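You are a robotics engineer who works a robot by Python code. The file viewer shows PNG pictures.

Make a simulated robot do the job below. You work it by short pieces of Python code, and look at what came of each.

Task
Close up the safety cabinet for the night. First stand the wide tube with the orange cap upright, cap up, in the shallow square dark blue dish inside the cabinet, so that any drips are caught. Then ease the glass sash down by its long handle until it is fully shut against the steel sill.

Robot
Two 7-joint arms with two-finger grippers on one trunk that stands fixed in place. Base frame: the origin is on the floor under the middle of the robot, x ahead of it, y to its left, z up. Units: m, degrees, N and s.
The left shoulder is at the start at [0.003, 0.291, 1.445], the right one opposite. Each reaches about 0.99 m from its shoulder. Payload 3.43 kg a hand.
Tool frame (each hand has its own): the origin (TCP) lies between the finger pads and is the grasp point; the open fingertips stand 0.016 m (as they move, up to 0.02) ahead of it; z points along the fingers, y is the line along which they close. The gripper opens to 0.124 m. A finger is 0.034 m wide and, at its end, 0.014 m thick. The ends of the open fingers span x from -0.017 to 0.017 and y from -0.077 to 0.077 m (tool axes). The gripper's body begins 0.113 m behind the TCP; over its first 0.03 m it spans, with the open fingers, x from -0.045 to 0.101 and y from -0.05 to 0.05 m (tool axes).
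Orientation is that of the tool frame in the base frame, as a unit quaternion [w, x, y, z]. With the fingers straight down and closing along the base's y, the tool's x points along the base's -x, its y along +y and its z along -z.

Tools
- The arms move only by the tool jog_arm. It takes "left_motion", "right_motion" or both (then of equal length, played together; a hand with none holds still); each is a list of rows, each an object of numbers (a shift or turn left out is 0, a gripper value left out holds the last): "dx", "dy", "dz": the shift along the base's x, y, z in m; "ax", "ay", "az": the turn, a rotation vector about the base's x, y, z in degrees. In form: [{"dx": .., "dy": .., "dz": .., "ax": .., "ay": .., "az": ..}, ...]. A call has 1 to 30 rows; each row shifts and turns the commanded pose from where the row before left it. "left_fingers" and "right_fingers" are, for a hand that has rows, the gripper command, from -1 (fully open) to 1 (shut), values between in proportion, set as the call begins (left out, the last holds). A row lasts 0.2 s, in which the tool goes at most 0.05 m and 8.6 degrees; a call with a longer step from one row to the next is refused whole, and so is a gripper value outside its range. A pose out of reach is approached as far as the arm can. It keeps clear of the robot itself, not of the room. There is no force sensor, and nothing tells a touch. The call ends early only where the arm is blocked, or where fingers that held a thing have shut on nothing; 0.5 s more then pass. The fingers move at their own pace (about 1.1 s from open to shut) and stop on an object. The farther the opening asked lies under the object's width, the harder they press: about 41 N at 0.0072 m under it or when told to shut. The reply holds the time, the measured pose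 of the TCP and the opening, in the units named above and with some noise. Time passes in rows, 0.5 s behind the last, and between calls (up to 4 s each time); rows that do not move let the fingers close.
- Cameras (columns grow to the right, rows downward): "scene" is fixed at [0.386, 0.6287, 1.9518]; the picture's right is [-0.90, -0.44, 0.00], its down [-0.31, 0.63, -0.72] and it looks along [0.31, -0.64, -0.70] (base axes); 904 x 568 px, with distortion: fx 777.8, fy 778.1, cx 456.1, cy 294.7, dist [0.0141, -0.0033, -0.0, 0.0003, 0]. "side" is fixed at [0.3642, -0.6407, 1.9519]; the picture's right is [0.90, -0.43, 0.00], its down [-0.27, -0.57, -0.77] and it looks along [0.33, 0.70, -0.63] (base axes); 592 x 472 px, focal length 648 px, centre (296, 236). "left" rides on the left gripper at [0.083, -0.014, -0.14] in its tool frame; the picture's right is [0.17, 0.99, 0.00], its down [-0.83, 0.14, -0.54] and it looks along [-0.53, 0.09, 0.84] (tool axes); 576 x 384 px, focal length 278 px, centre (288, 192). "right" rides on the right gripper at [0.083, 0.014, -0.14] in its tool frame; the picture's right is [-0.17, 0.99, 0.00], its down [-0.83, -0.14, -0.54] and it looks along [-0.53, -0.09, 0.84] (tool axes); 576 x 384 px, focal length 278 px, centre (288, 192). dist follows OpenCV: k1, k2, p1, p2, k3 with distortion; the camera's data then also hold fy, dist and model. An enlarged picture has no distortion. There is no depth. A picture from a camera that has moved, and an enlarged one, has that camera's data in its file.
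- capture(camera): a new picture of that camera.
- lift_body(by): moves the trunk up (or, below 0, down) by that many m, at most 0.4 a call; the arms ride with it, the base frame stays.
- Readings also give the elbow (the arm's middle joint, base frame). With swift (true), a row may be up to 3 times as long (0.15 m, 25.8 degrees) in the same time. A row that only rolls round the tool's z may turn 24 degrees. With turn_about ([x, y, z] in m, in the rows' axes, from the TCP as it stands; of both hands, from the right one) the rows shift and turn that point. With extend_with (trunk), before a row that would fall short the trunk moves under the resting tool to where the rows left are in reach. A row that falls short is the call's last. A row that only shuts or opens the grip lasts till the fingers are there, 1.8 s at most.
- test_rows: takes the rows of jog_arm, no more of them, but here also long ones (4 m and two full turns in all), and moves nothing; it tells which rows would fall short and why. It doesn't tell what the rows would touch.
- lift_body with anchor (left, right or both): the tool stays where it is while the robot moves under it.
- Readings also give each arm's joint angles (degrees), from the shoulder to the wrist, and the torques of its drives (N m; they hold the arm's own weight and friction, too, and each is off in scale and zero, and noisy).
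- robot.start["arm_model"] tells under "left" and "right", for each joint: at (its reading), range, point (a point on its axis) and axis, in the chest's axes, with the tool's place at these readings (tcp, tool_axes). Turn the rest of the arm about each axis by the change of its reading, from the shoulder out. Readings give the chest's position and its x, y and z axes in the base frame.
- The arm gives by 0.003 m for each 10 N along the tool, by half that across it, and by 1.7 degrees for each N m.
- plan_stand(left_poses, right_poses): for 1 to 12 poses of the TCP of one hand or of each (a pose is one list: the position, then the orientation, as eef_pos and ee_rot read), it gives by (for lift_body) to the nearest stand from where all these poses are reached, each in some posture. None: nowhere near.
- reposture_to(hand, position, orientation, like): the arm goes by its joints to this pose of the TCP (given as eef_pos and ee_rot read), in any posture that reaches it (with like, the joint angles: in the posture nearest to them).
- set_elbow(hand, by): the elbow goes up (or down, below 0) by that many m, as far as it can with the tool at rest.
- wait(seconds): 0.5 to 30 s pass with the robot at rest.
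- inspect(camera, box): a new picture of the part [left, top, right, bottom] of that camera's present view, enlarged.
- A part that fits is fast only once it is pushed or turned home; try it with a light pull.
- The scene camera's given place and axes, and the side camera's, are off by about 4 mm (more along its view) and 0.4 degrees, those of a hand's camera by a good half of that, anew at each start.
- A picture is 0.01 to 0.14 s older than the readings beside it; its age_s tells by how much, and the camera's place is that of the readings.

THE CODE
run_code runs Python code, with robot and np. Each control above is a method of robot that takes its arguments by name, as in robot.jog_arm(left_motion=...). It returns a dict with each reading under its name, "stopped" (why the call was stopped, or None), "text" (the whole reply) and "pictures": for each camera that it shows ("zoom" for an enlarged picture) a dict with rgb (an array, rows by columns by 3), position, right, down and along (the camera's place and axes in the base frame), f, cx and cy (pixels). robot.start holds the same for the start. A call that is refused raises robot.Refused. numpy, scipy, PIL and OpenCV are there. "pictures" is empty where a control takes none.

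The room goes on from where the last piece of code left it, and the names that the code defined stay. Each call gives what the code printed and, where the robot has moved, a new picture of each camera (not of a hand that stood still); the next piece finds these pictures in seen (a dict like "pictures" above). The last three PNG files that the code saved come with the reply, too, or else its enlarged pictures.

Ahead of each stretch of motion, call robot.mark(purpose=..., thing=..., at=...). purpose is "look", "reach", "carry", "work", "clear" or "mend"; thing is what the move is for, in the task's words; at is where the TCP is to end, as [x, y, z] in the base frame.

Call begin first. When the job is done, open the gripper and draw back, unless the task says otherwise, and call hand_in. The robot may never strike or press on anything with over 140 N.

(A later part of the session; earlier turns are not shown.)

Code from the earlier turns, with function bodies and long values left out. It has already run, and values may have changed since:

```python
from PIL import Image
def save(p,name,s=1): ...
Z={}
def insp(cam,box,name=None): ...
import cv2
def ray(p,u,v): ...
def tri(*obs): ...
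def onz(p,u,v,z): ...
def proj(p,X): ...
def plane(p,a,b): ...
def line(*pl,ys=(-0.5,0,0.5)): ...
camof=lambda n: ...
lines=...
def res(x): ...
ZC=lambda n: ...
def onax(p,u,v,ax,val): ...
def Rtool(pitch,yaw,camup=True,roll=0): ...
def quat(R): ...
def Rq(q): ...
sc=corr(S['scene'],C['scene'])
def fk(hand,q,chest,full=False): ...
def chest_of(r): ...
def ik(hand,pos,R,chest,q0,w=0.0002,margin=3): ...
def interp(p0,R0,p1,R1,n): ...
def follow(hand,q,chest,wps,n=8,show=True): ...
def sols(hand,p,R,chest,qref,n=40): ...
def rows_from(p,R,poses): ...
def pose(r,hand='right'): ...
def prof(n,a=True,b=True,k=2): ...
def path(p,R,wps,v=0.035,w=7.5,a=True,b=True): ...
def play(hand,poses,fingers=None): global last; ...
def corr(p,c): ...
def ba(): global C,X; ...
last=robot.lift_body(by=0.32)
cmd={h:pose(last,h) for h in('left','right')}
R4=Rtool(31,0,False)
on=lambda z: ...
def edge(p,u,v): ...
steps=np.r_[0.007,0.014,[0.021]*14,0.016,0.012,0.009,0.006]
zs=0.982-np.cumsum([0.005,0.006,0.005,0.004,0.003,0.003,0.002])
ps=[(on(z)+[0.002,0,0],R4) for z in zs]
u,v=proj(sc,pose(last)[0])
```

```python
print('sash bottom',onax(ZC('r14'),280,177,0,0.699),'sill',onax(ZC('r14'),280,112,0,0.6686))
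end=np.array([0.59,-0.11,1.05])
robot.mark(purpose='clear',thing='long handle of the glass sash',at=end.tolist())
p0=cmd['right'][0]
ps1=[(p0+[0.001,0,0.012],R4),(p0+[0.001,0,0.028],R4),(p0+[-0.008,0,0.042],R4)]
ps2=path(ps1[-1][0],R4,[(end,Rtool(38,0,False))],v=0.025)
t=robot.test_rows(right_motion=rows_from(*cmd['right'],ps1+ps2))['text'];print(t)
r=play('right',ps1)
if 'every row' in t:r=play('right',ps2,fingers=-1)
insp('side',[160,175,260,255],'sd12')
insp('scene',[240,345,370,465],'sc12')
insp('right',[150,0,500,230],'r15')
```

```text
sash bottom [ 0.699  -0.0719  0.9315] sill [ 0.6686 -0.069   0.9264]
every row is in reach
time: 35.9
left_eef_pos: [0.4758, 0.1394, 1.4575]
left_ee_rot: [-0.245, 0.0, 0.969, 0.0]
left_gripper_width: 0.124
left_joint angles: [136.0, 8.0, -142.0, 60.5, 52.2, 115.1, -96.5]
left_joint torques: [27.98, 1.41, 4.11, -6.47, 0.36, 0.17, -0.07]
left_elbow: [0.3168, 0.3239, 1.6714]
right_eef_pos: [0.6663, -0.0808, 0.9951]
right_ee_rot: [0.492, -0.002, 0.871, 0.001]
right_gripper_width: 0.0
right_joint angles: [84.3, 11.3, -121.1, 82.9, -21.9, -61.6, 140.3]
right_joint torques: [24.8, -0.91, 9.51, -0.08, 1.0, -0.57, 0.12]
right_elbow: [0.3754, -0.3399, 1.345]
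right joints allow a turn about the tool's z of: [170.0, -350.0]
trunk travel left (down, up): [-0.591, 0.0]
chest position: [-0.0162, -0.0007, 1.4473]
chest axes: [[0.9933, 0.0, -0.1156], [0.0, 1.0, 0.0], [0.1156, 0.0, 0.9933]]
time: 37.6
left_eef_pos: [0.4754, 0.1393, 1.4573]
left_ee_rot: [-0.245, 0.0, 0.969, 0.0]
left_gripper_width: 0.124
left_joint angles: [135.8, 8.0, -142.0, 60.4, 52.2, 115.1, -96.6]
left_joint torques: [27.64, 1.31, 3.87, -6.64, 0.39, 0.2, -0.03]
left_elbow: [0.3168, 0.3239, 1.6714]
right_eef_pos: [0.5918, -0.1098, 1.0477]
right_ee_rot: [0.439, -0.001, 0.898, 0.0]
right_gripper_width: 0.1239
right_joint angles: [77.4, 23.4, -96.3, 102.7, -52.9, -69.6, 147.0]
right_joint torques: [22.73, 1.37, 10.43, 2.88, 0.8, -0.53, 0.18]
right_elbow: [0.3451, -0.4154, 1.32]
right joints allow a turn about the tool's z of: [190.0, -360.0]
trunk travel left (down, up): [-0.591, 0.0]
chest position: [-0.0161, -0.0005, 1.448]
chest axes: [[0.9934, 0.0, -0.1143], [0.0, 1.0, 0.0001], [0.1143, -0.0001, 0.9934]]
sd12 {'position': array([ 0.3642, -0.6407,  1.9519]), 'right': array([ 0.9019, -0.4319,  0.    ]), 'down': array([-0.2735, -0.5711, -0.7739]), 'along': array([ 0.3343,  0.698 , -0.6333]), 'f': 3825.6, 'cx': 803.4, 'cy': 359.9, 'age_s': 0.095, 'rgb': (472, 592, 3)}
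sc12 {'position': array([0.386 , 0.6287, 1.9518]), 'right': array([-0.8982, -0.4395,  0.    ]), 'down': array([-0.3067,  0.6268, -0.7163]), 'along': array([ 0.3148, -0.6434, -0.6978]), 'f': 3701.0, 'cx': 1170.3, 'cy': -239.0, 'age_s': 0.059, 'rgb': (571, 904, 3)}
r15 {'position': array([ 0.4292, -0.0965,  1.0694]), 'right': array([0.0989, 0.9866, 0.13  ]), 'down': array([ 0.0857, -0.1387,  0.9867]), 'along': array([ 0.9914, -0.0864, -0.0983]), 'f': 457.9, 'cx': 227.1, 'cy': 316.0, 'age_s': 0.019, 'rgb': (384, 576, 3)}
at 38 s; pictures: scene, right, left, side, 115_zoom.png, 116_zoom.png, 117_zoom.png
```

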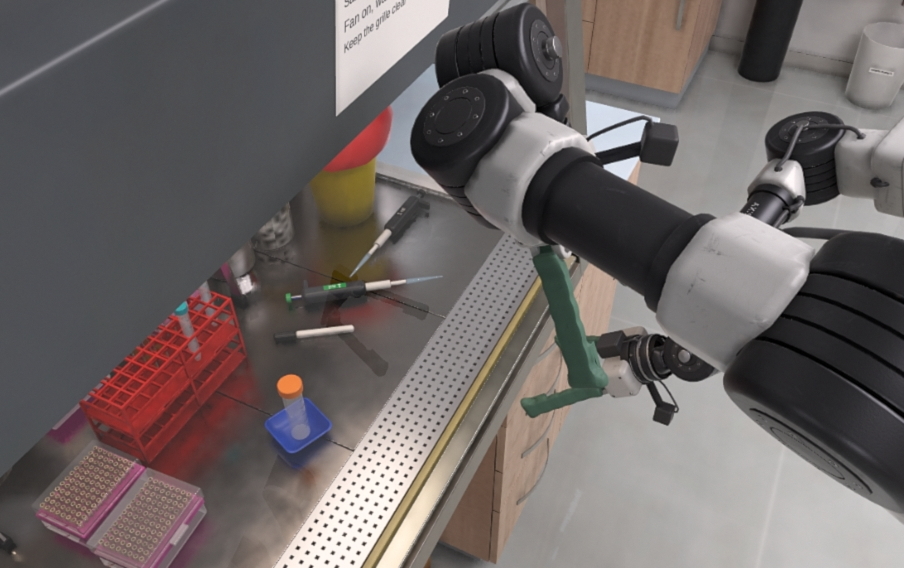

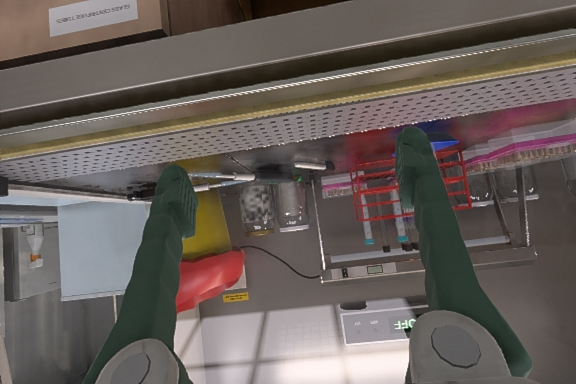

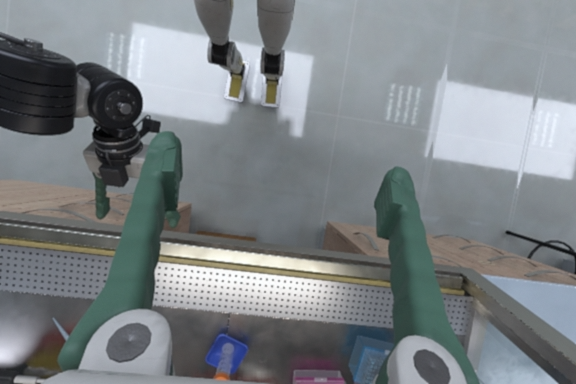

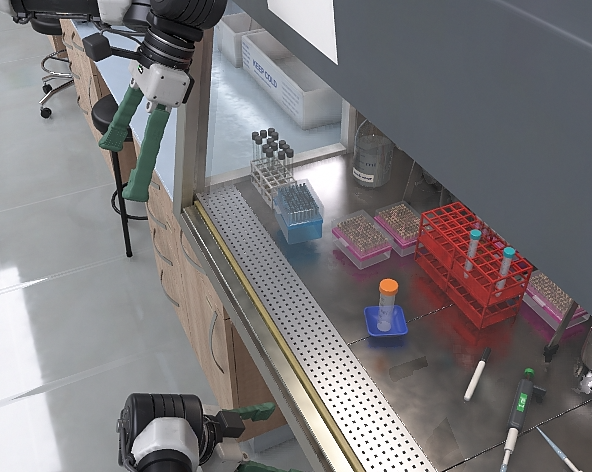

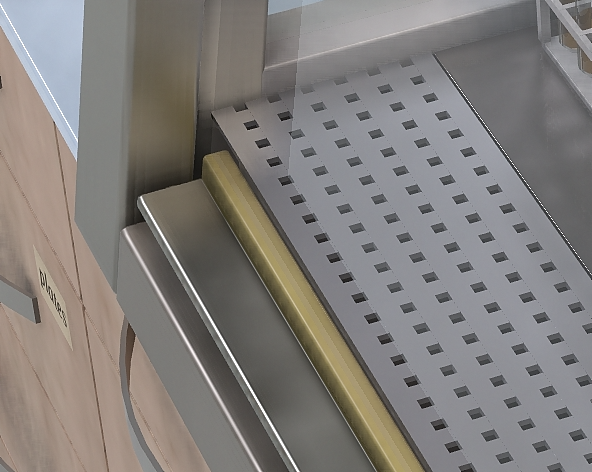

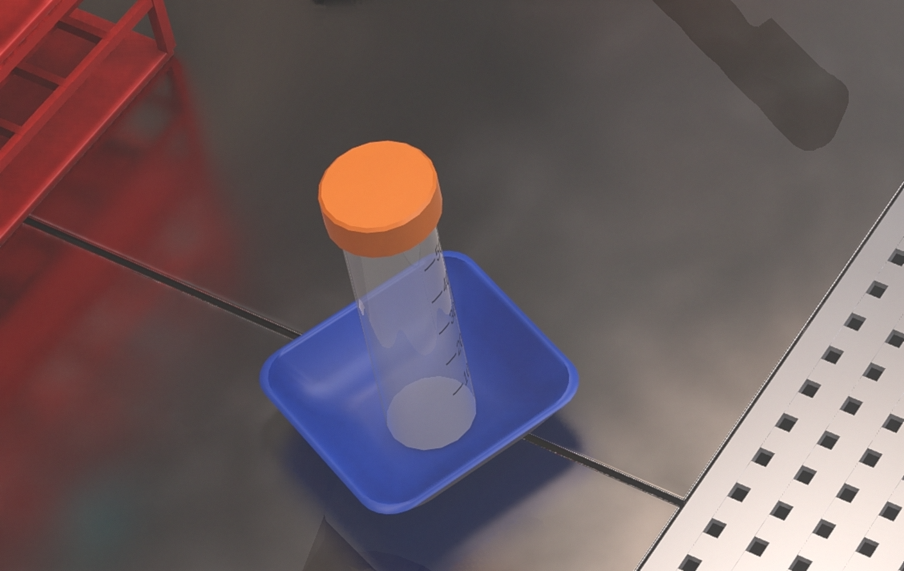

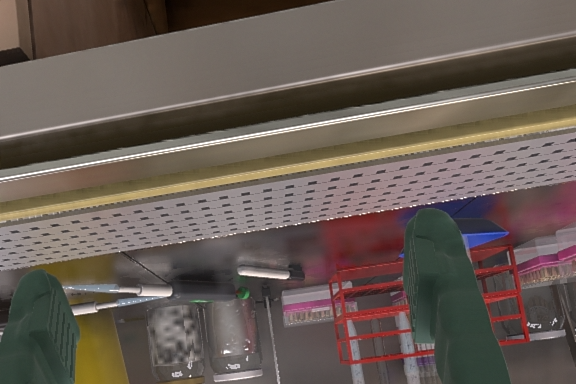

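```python
a=np.vstack([Z['r13']['rgb'][:280],Z['r14']['rgb'][:280]]).astype(float)
Image.fromarray(np.clip(a*2.3,0,255).astype('uint8')).resize((1152,1120),Image.LANCZOS).save('gap.png')
g=lambda n:cv2.cvtColor(Z[n]['rgb'],cv2.COLOR_RGB2GRAY).astype('float32')[170:400,150:330]
print('spring-back px',cv2.phaseCorrelate(g('sd11'),g('sd12')))
print(edge(ZC('sd10'),141,163),edge(ZC('sd12'),139,199),edge(ZC('r14'),260,242))
```

```text
spring-back px ((-0.006904168230349228, 0.019202137840679256), 1.0012017950194854)
[0.675  0.6766 0.9662] [0.672  0.6765 0.9479] [ 0.6719 -0.076   0.9474]
at 38 s; pictures: gap.png
```

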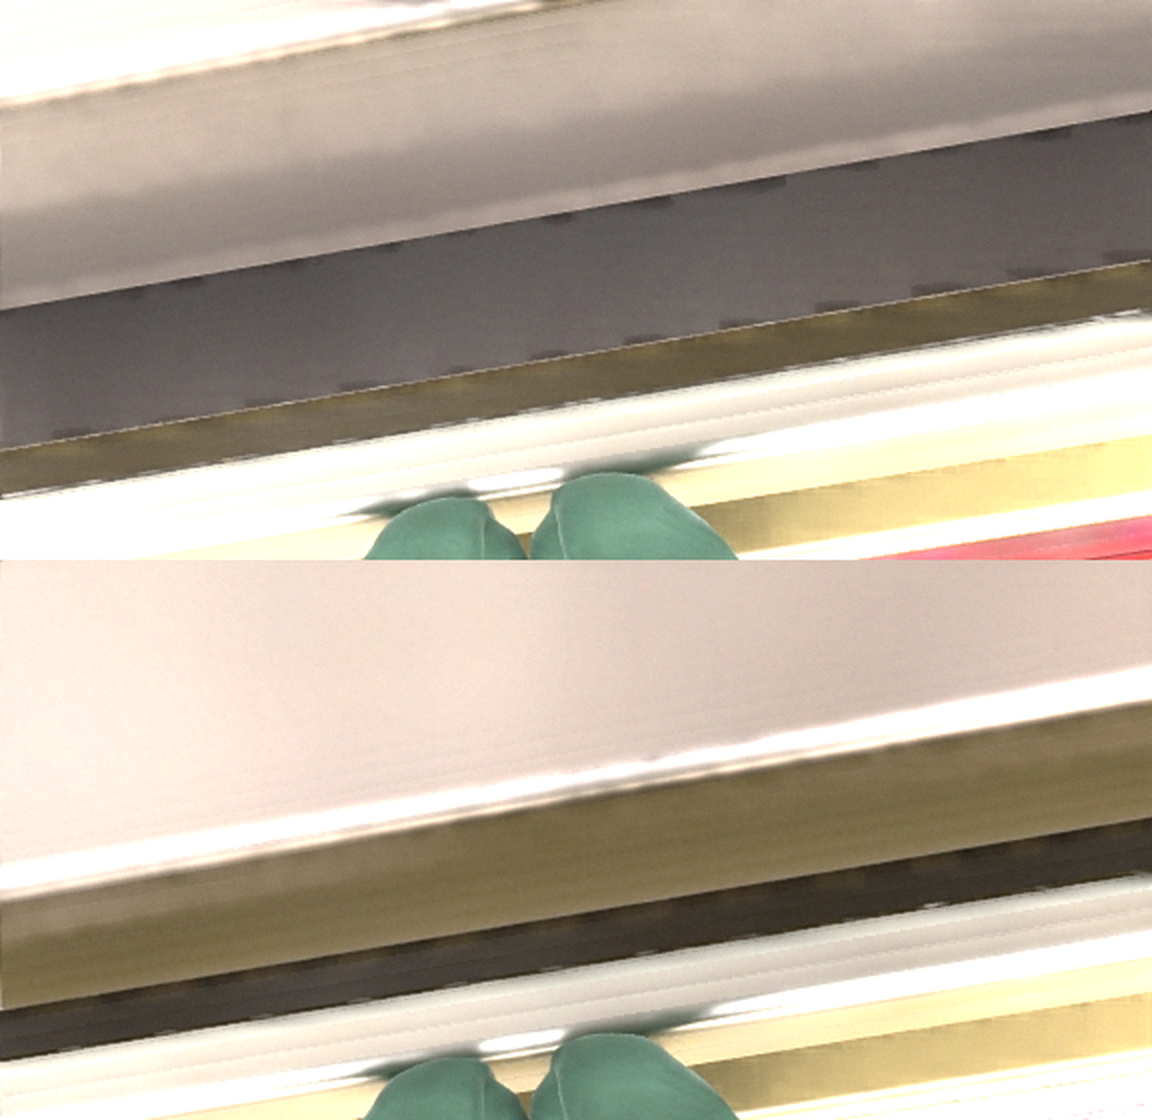

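Request:
hand_in()

```text
Handed in.
```

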